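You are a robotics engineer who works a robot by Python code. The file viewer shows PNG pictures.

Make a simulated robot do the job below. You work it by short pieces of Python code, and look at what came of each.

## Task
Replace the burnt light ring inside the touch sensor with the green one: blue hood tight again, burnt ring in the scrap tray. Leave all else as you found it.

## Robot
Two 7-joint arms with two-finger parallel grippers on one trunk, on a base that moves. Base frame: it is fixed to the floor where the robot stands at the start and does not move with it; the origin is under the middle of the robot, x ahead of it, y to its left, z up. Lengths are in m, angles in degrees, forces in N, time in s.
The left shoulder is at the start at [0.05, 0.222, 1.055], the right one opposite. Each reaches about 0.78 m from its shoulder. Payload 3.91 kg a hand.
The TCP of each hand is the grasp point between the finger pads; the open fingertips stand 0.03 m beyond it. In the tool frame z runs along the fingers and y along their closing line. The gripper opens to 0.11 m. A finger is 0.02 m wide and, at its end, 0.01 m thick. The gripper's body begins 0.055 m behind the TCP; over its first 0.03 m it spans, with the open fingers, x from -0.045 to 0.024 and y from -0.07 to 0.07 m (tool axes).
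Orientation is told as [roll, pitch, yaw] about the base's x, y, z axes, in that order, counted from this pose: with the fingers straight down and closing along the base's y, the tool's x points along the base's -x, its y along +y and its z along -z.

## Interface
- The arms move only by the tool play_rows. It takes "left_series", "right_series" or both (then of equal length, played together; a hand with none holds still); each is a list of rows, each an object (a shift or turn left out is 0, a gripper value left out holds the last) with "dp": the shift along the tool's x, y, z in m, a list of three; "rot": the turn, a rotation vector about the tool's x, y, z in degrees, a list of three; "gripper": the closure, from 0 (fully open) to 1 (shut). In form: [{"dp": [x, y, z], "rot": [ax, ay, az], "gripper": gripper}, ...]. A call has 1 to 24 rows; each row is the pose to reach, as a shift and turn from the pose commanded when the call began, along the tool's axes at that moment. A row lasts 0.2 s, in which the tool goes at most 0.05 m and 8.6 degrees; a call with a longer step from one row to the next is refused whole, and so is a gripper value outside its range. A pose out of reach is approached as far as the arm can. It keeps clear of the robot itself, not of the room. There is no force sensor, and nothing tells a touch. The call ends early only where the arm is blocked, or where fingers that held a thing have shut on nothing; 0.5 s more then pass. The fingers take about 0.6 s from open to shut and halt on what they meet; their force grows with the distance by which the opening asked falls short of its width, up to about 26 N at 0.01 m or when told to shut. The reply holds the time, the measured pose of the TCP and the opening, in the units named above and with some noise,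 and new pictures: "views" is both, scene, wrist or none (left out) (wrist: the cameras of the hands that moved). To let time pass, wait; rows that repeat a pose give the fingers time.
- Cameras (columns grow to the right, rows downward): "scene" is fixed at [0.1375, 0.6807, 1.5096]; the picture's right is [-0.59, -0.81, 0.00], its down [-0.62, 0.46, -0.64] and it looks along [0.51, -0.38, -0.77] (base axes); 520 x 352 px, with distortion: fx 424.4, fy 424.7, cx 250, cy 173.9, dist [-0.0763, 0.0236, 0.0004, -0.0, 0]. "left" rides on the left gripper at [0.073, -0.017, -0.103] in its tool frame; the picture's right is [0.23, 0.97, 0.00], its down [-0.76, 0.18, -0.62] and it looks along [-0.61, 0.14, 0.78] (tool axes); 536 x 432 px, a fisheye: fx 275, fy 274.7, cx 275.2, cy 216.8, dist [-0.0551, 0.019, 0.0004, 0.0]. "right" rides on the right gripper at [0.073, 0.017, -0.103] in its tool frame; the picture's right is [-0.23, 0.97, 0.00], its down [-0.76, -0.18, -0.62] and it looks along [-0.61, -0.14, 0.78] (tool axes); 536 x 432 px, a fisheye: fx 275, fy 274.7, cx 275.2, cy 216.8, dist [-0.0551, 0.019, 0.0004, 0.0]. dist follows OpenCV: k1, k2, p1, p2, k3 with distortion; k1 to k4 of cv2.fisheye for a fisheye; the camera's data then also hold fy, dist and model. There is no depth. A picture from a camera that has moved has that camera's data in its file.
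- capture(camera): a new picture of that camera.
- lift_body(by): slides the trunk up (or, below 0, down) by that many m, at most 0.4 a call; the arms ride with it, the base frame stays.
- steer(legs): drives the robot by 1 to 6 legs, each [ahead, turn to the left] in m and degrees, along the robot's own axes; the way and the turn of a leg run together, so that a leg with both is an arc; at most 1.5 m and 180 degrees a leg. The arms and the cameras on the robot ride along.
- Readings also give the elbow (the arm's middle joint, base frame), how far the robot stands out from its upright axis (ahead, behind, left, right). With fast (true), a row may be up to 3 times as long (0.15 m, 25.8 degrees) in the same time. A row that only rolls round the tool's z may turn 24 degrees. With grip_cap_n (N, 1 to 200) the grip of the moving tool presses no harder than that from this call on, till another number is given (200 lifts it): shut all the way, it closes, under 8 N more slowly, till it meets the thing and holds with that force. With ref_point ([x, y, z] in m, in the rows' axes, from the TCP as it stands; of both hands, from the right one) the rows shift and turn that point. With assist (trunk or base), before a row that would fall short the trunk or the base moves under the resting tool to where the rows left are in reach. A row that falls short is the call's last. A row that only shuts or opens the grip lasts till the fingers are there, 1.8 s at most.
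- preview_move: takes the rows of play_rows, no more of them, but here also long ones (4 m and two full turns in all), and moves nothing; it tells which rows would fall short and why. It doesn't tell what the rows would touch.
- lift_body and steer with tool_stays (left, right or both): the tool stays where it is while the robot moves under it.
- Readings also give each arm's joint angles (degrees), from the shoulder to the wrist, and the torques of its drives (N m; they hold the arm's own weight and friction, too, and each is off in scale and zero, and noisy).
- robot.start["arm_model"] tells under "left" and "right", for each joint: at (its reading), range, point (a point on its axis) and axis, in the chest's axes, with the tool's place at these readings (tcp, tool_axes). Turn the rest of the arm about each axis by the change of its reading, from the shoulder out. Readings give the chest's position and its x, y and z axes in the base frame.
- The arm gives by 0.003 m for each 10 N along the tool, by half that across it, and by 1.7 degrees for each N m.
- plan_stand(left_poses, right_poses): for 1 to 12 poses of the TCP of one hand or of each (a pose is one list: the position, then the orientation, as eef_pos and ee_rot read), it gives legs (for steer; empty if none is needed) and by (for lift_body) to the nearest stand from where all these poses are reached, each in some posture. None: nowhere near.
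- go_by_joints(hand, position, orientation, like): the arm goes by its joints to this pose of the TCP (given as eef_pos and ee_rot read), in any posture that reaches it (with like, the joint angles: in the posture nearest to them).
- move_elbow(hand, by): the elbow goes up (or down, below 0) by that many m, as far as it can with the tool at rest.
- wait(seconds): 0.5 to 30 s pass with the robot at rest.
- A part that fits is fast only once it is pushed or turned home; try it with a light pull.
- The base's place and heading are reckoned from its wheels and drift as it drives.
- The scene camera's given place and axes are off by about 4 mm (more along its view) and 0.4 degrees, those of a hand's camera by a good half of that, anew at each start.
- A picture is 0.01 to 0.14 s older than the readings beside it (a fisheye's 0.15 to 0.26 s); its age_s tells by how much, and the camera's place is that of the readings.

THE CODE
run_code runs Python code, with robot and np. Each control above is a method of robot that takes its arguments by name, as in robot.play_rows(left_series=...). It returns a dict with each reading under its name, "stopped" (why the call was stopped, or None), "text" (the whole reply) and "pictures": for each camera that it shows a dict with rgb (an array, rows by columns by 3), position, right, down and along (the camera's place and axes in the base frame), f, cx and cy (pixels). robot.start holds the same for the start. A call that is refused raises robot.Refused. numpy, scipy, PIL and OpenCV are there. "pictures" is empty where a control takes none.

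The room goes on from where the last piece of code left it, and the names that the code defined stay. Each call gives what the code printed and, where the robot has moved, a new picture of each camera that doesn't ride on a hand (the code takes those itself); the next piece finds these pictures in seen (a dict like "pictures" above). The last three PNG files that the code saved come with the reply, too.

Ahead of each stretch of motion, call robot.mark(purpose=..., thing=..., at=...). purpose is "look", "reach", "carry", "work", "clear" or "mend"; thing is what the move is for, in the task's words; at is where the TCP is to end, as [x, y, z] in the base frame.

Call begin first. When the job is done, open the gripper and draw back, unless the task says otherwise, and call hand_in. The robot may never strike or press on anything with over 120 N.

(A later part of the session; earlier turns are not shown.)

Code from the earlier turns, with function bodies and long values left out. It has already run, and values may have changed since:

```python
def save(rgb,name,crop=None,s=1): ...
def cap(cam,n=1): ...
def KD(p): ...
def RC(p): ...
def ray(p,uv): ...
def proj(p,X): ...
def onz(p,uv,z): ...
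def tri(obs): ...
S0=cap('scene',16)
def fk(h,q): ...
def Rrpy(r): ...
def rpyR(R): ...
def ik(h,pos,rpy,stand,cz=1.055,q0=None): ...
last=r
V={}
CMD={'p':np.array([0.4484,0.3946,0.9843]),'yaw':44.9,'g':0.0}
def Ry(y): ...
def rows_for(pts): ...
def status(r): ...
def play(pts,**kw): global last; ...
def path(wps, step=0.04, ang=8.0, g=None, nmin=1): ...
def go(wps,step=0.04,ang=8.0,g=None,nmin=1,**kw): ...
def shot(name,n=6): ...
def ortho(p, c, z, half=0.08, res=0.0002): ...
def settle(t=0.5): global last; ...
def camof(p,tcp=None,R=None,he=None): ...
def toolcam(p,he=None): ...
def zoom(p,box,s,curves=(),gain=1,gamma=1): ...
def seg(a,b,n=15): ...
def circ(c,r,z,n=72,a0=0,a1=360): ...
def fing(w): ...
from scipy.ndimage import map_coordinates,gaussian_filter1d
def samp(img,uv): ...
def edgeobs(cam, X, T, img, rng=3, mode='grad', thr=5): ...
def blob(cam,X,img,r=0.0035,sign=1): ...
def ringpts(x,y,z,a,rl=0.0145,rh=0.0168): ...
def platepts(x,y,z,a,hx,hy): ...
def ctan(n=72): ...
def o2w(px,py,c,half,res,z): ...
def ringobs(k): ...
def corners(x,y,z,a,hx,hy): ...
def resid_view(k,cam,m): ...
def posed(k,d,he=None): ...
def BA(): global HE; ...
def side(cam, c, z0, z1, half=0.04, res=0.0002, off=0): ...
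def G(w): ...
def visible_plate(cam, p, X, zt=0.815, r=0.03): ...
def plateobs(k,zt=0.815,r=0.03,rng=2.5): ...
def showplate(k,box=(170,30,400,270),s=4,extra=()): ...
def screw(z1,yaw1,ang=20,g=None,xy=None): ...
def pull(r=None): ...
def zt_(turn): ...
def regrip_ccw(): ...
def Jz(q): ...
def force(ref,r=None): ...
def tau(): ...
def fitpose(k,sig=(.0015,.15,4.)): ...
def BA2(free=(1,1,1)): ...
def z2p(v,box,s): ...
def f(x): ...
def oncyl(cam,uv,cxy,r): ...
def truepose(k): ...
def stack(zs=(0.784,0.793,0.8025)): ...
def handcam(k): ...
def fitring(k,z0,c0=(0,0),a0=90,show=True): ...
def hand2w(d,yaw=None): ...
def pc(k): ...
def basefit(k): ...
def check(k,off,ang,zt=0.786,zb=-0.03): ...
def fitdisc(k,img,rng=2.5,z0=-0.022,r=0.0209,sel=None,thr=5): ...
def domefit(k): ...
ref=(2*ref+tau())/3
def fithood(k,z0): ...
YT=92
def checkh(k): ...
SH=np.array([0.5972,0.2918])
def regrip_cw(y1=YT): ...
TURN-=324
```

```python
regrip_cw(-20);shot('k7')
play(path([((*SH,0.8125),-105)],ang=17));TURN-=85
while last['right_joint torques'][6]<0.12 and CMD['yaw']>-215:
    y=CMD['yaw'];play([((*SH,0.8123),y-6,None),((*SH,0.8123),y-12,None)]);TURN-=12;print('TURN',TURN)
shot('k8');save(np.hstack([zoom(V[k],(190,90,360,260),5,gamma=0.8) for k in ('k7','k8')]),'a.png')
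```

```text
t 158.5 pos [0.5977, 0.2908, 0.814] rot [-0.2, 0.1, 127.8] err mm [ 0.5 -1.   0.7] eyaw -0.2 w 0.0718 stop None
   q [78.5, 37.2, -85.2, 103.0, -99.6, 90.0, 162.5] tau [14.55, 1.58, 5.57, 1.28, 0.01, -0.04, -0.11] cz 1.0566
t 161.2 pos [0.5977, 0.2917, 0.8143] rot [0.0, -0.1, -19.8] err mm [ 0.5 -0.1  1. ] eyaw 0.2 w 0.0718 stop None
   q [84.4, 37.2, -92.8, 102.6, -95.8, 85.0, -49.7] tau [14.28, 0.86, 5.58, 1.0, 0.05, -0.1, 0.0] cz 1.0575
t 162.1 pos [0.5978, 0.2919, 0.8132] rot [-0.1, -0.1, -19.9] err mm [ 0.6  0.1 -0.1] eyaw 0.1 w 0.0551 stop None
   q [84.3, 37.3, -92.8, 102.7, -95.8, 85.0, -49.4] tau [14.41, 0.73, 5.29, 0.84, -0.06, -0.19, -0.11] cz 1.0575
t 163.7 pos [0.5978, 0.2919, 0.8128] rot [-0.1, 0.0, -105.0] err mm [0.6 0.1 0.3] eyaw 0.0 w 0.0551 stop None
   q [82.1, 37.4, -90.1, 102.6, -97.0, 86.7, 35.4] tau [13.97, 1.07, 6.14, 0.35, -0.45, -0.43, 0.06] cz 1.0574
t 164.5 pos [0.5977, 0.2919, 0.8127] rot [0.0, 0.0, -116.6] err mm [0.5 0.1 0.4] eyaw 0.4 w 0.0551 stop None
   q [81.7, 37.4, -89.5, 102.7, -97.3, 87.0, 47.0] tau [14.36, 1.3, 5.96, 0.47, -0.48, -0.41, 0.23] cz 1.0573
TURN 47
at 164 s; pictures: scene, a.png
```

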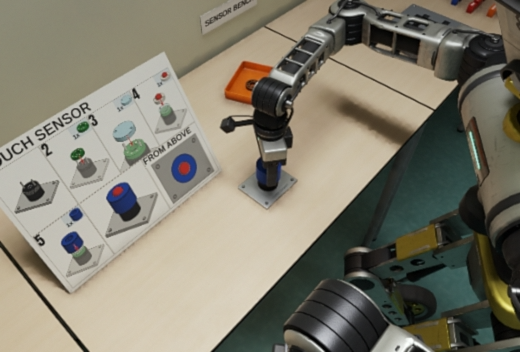

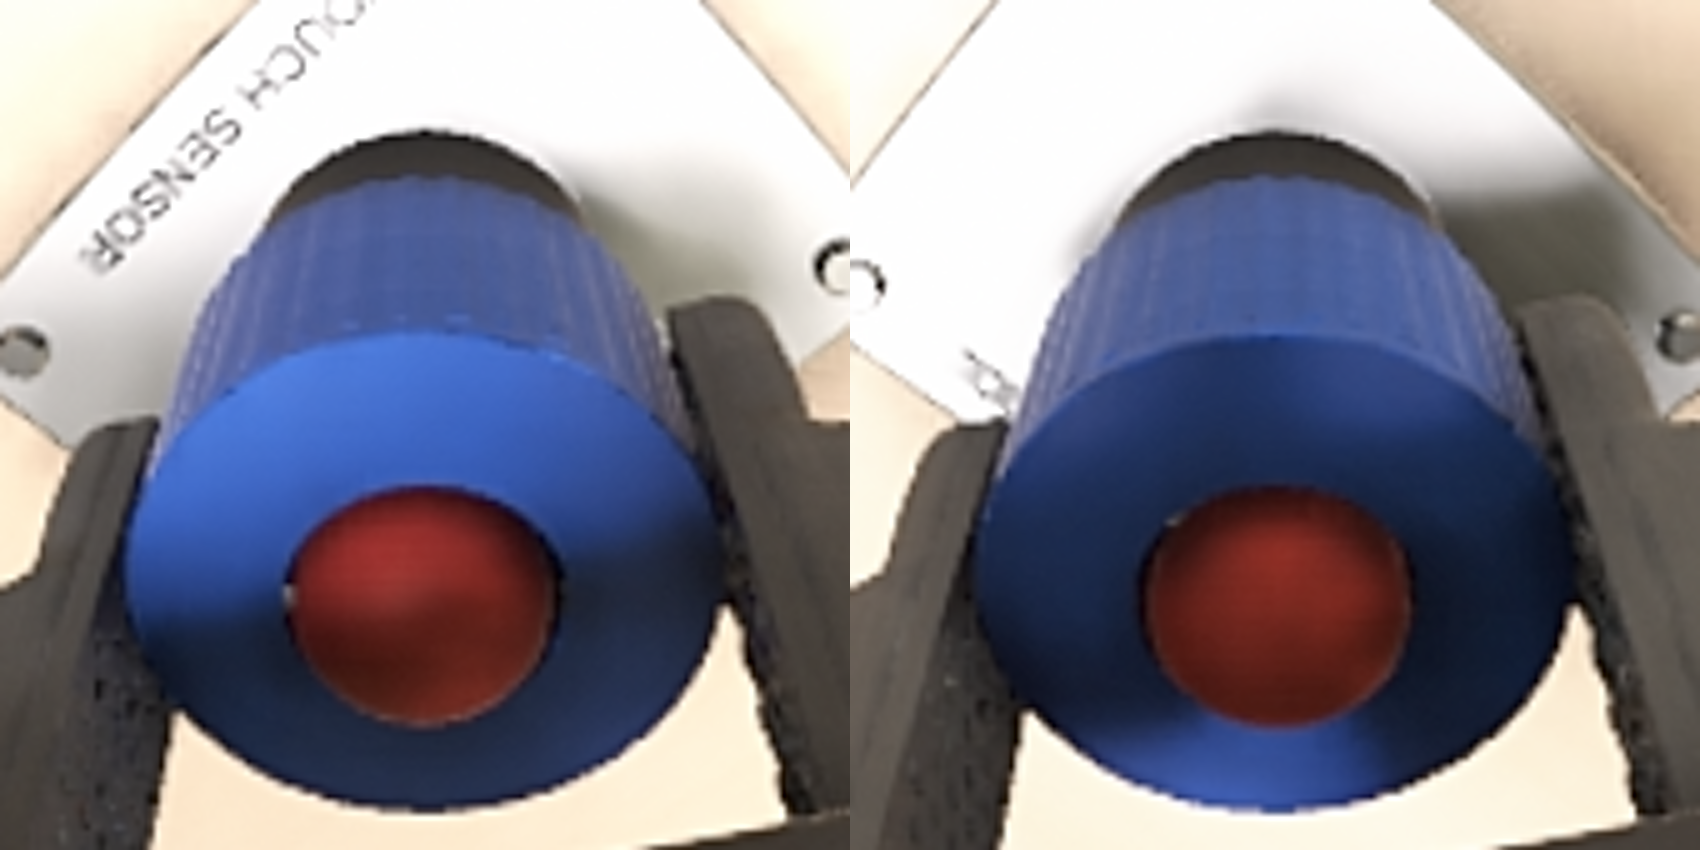

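```python
for i in range(3):
    y=CMD['yaw'];play([((*SH,0.8123),y-2.5,None),((*SH,0.8123),y-5,None)]);TURN-=5;shot('m%d'%i)
    if last['right_joint torques'][6]>0.55: break
print('TURN',TURN)
def ribs(k,xh=(0,0)):
    cam=handcam(k);a=np.radians(np.arange(125,210,0.1));z=np.linspace(-0.004,-0.034,60)
    X=np.stack(np.broadcast_arrays(xh[0]+0.0276*np.cos(a)[None],xh[1]+0.0276*np.sin(a)[None],z[:,None]),-1)
    v=samp(cam['rgb'].mean(2),proj(cam,X.reshape(-1,3))).reshape(len(z),-1).mean(0);return v-gaussian_filter1d(v,60)
ks=['k7','k8']+['m%d'%j for j in range(i+1)]
save(np.vstack([np.tile(np.clip(128+ribs(k)*25,0,255),(60,1)) for k in ks]),'b.png')
save(np.hstack([zoom(V[k],(190,90,360,260),5,gamma=0.8) for k in ('h0',ks[-1])]),'a.png')
```

```text
t 165.1 pos [0.5977, 0.2919, 0.8127] rot [-0.1, 0.0, -121.3] err mm [0.5 0.1 0.4] eyaw 0.7 w 0.0551 stop None
   q [81.5, 37.4, -89.3, 102.6, -97.4, 87.1, 51.6] tau [13.53, 1.47, 5.6, 0.5, -0.59, -0.47, 0.29] cz 1.0574
t 165.8 pos [0.5975, 0.292, 0.8128] rot [0.0, -0.1, -126.4] err mm [0.3 0.2 0.5] eyaw 0.6 w 0.0551 stop None
   q [81.3, 37.4, -89.0, 102.7, -97.6, 87.3, 56.7] tau [12.68, 1.27, 5.09, 0.86, -0.11, -0.32, 0.26] cz 1.0574
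t 166.5 pos [0.5975, 0.2921, 0.8127] rot [0.1, -0.1, -130.6] err mm [0.3 0.3 0.4] eyaw 1.4 w 0.0554 stop None
   q [81.1, 37.4, -88.8, 102.8, -97.8, 87.4, 60.9] tau [12.09, 0.88, 5.06, 0.7, 0.08, -0.25, 0.65] cz 1.0574
TURN 32
at 167 s; pictures: scene, b.png, a.png
```

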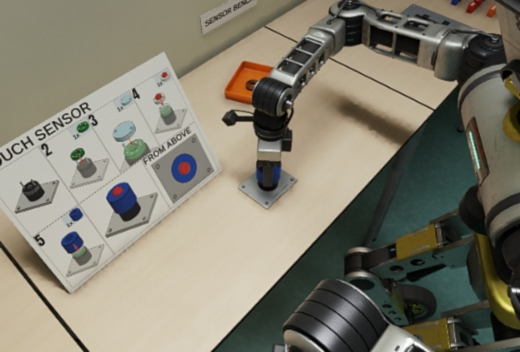

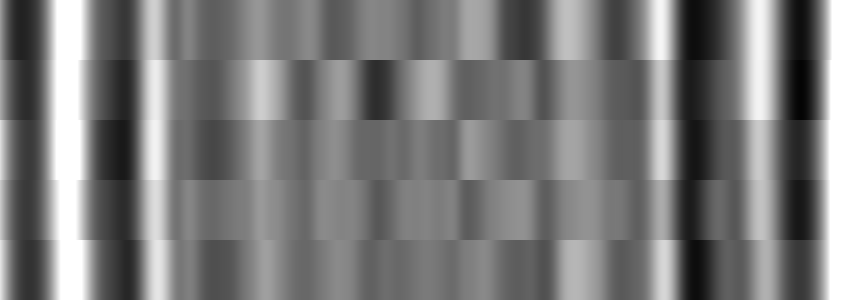

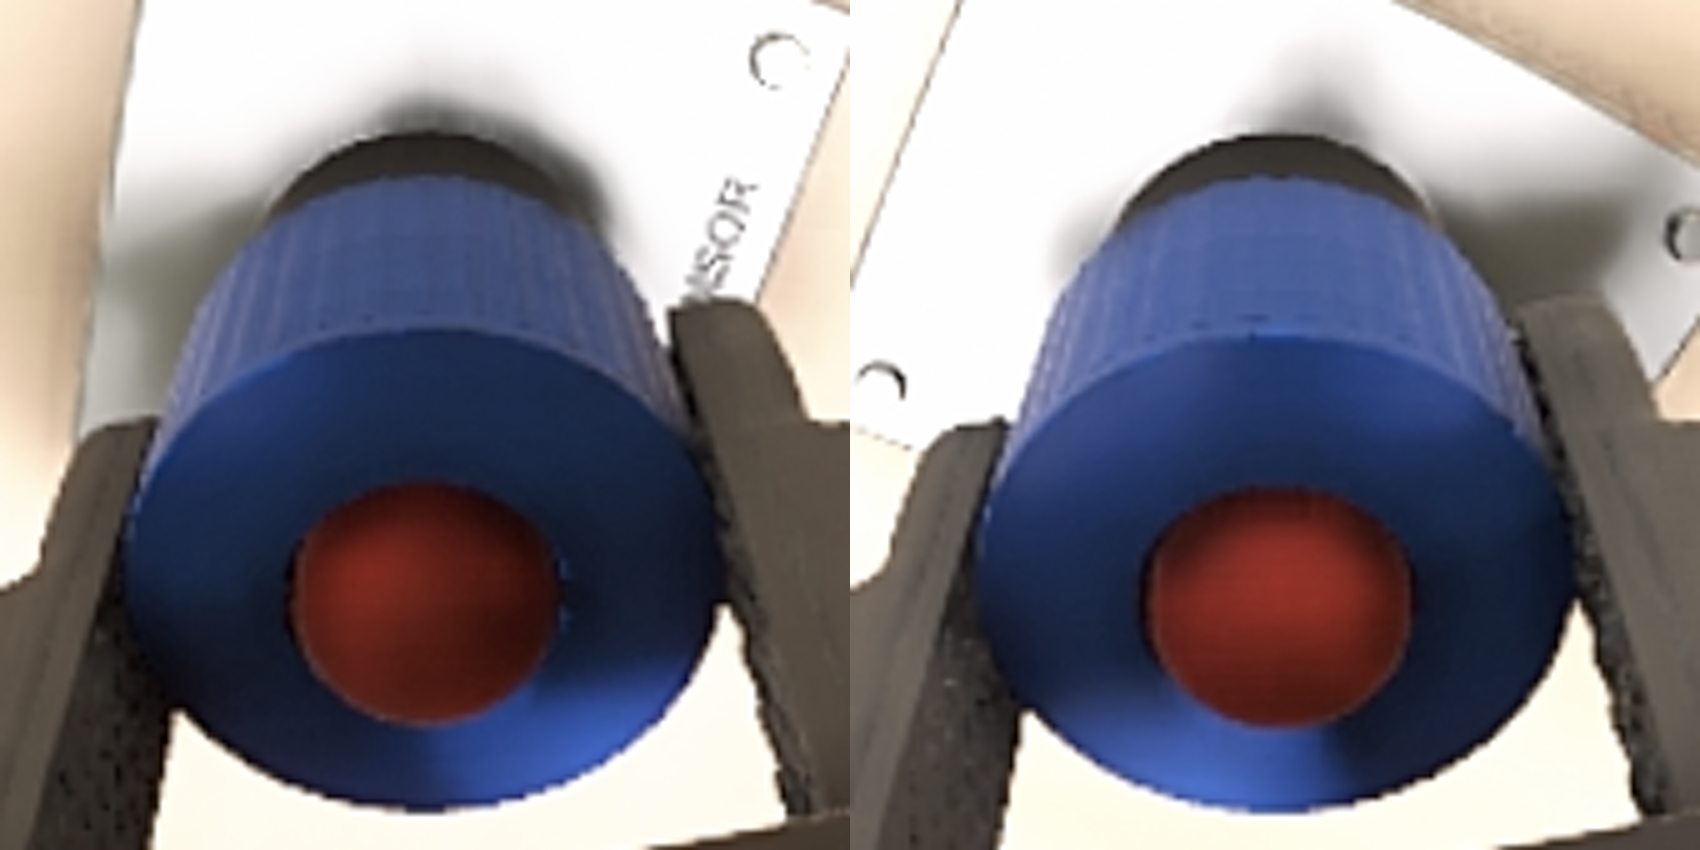

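```python
play([((*SH,0.8138),-131.6,None),((*SH,0.8152),-131.2,None)]);print(force(ref));shot('m3')
ks=['k7','k8','m0','m1','m2','m3']
save(np.vstack([np.tile(np.clip(128+ribs(k)*25,0,255),(60,1)) for k in ks]),'b.png')
e=checkh('m4');t,R=truepose('h0');print('first top z',t[2]+fithood('h0',0.0015)[0][2])
```

```text
t 167.1 pos [0.5975, 0.2921, 0.8127] rot [0.1, -0.1, -130.7] err mm [ 0.3  0.3 -2.5] eyaw 0.5 w 0.0551 stop None
   q [81.1, 37.5, -88.8, 102.9, -97.8, 87.4, 61.0] tau [15.87, 1.56, 6.51, 1.56, 0.21, 0.14, 0.21] cz 1.0572
[-0.3 -2.3  6. ]
m4 true [0.5972 0.2922 0.813 ] [ 1.1000e-01 -1.0000e-01 -1.3067e+02] true-cmd mm [-0.04  0.43 -2.16]
m4 hood in hand mm [-0.08 -0.11  1.86] rms 1.36 69
hood-axis mm [-0.06  0.17] top z 0.8149
h0 true [0.5971 0.2923 0.813 ] [  0.25   0.29 128.18] true-cmd mm [ 0.08 -0.03 -0.02]
h0 hood in hand mm [-0.5  -0.08  1.85] rms 1.25 66
first top z 0.814827528574773
at 167 s; pictures: scene, b.png
```

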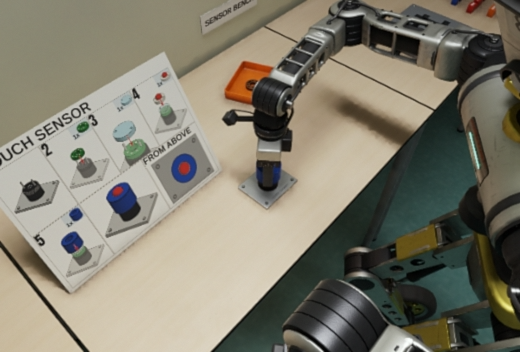

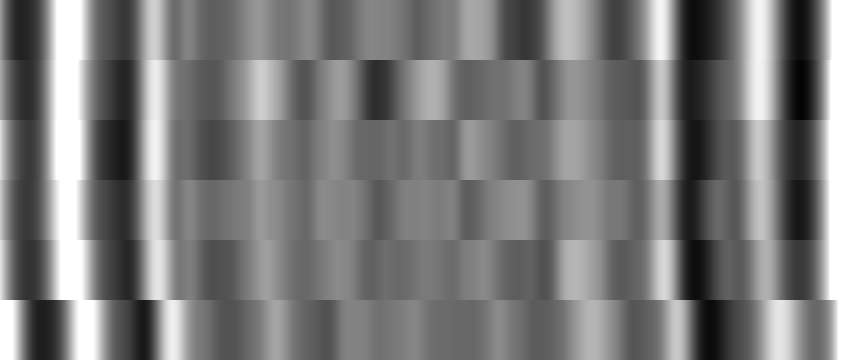

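```python
robot.mark(purpose='clear',thing='blue hood',at=[0.53,0.21,0.95])
play([((*SH,0.813),-130.8,None),((*SH,0.813),-130.8,0.0),((*SH,0.813),-130.8,0.0)])
assert last['right_grip_width']>0.075
go([((*SH,0.875),-130.8),((0.53,0.21,0.95),-130.8)],step=0.035)
shot('z');SZ=cap('scene',6)
save(np.hstack([zoom(c,(140,40,340,250),4) for c in (S0,SZ)]),'a.png');save(V['z']['rgb'],'b.png',None,2)
```

```text
t 168.2 pos [0.5977, 0.2921, 0.8131] rot [-0.1, 0.1, -131.1] err mm [0.5 0.3 0.1] eyaw -0.3 w 0.1102 stop None
   q [81.1, 37.5, -88.7, 102.8, -97.9, 87.4, 61.3] tau [13.75, 0.96, 5.24, 1.24, -0.02, -0.18, -0.02] cz 1.0574
t 170.1 pos [0.5315, 0.2097, 0.9493] rot [-0.1, 0.2, -131.1] err mm [ 1.5 -0.3 -0.7] eyaw -0.3 w 0.1102 stop None
   q [96.2, 45.9, -78.0, 126.3, -76.8, 100.4, 77.9] tau [11.07, 0.1, 4.43, -0.89, 0.09, -0.06, -0.05] cz 1.0553
at 170 s; pictures: scene, a.png, b.png
```

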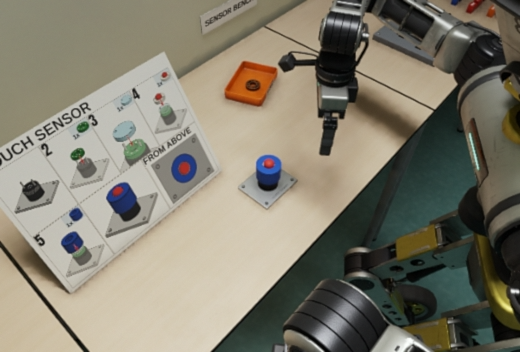

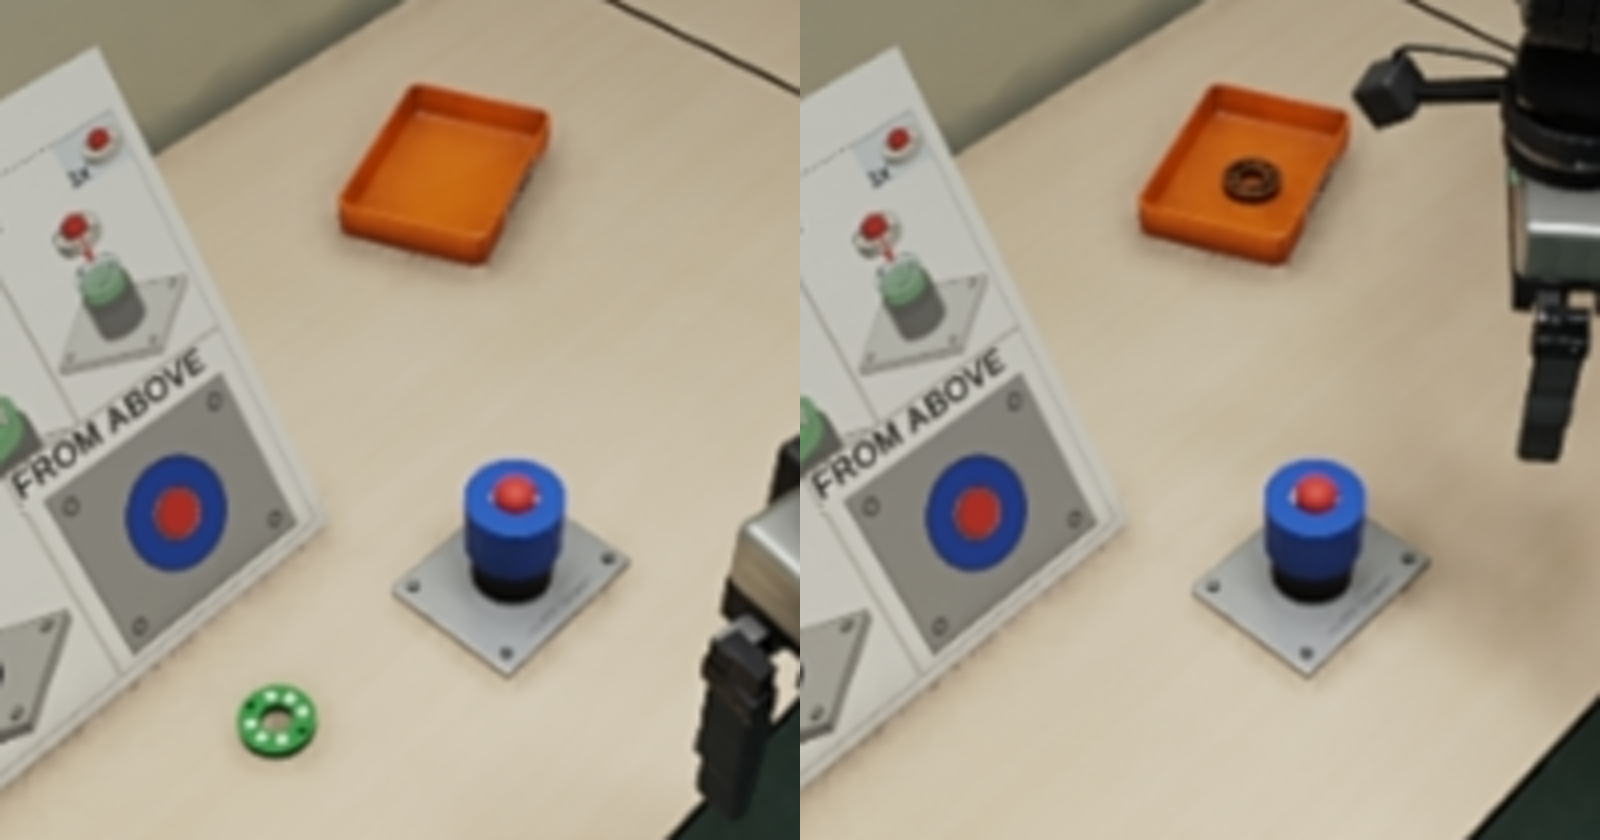

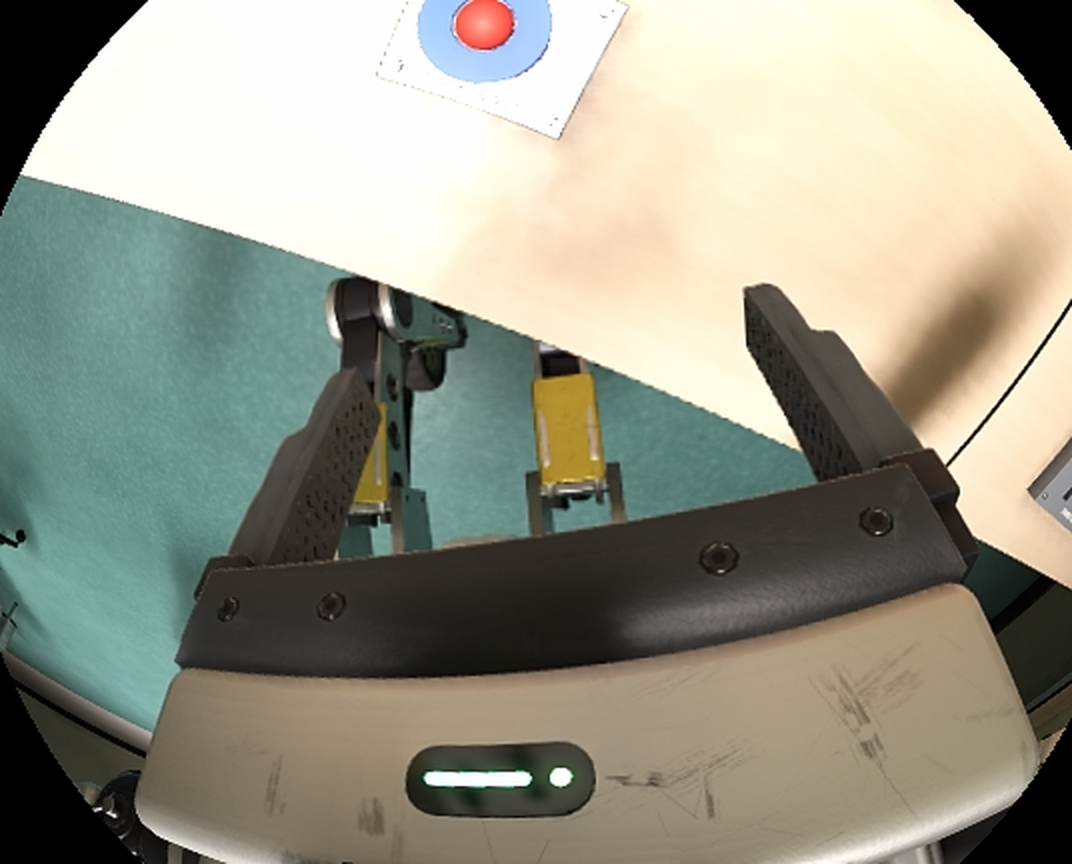

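Request:
hand_in()

```text
Handed in.
```

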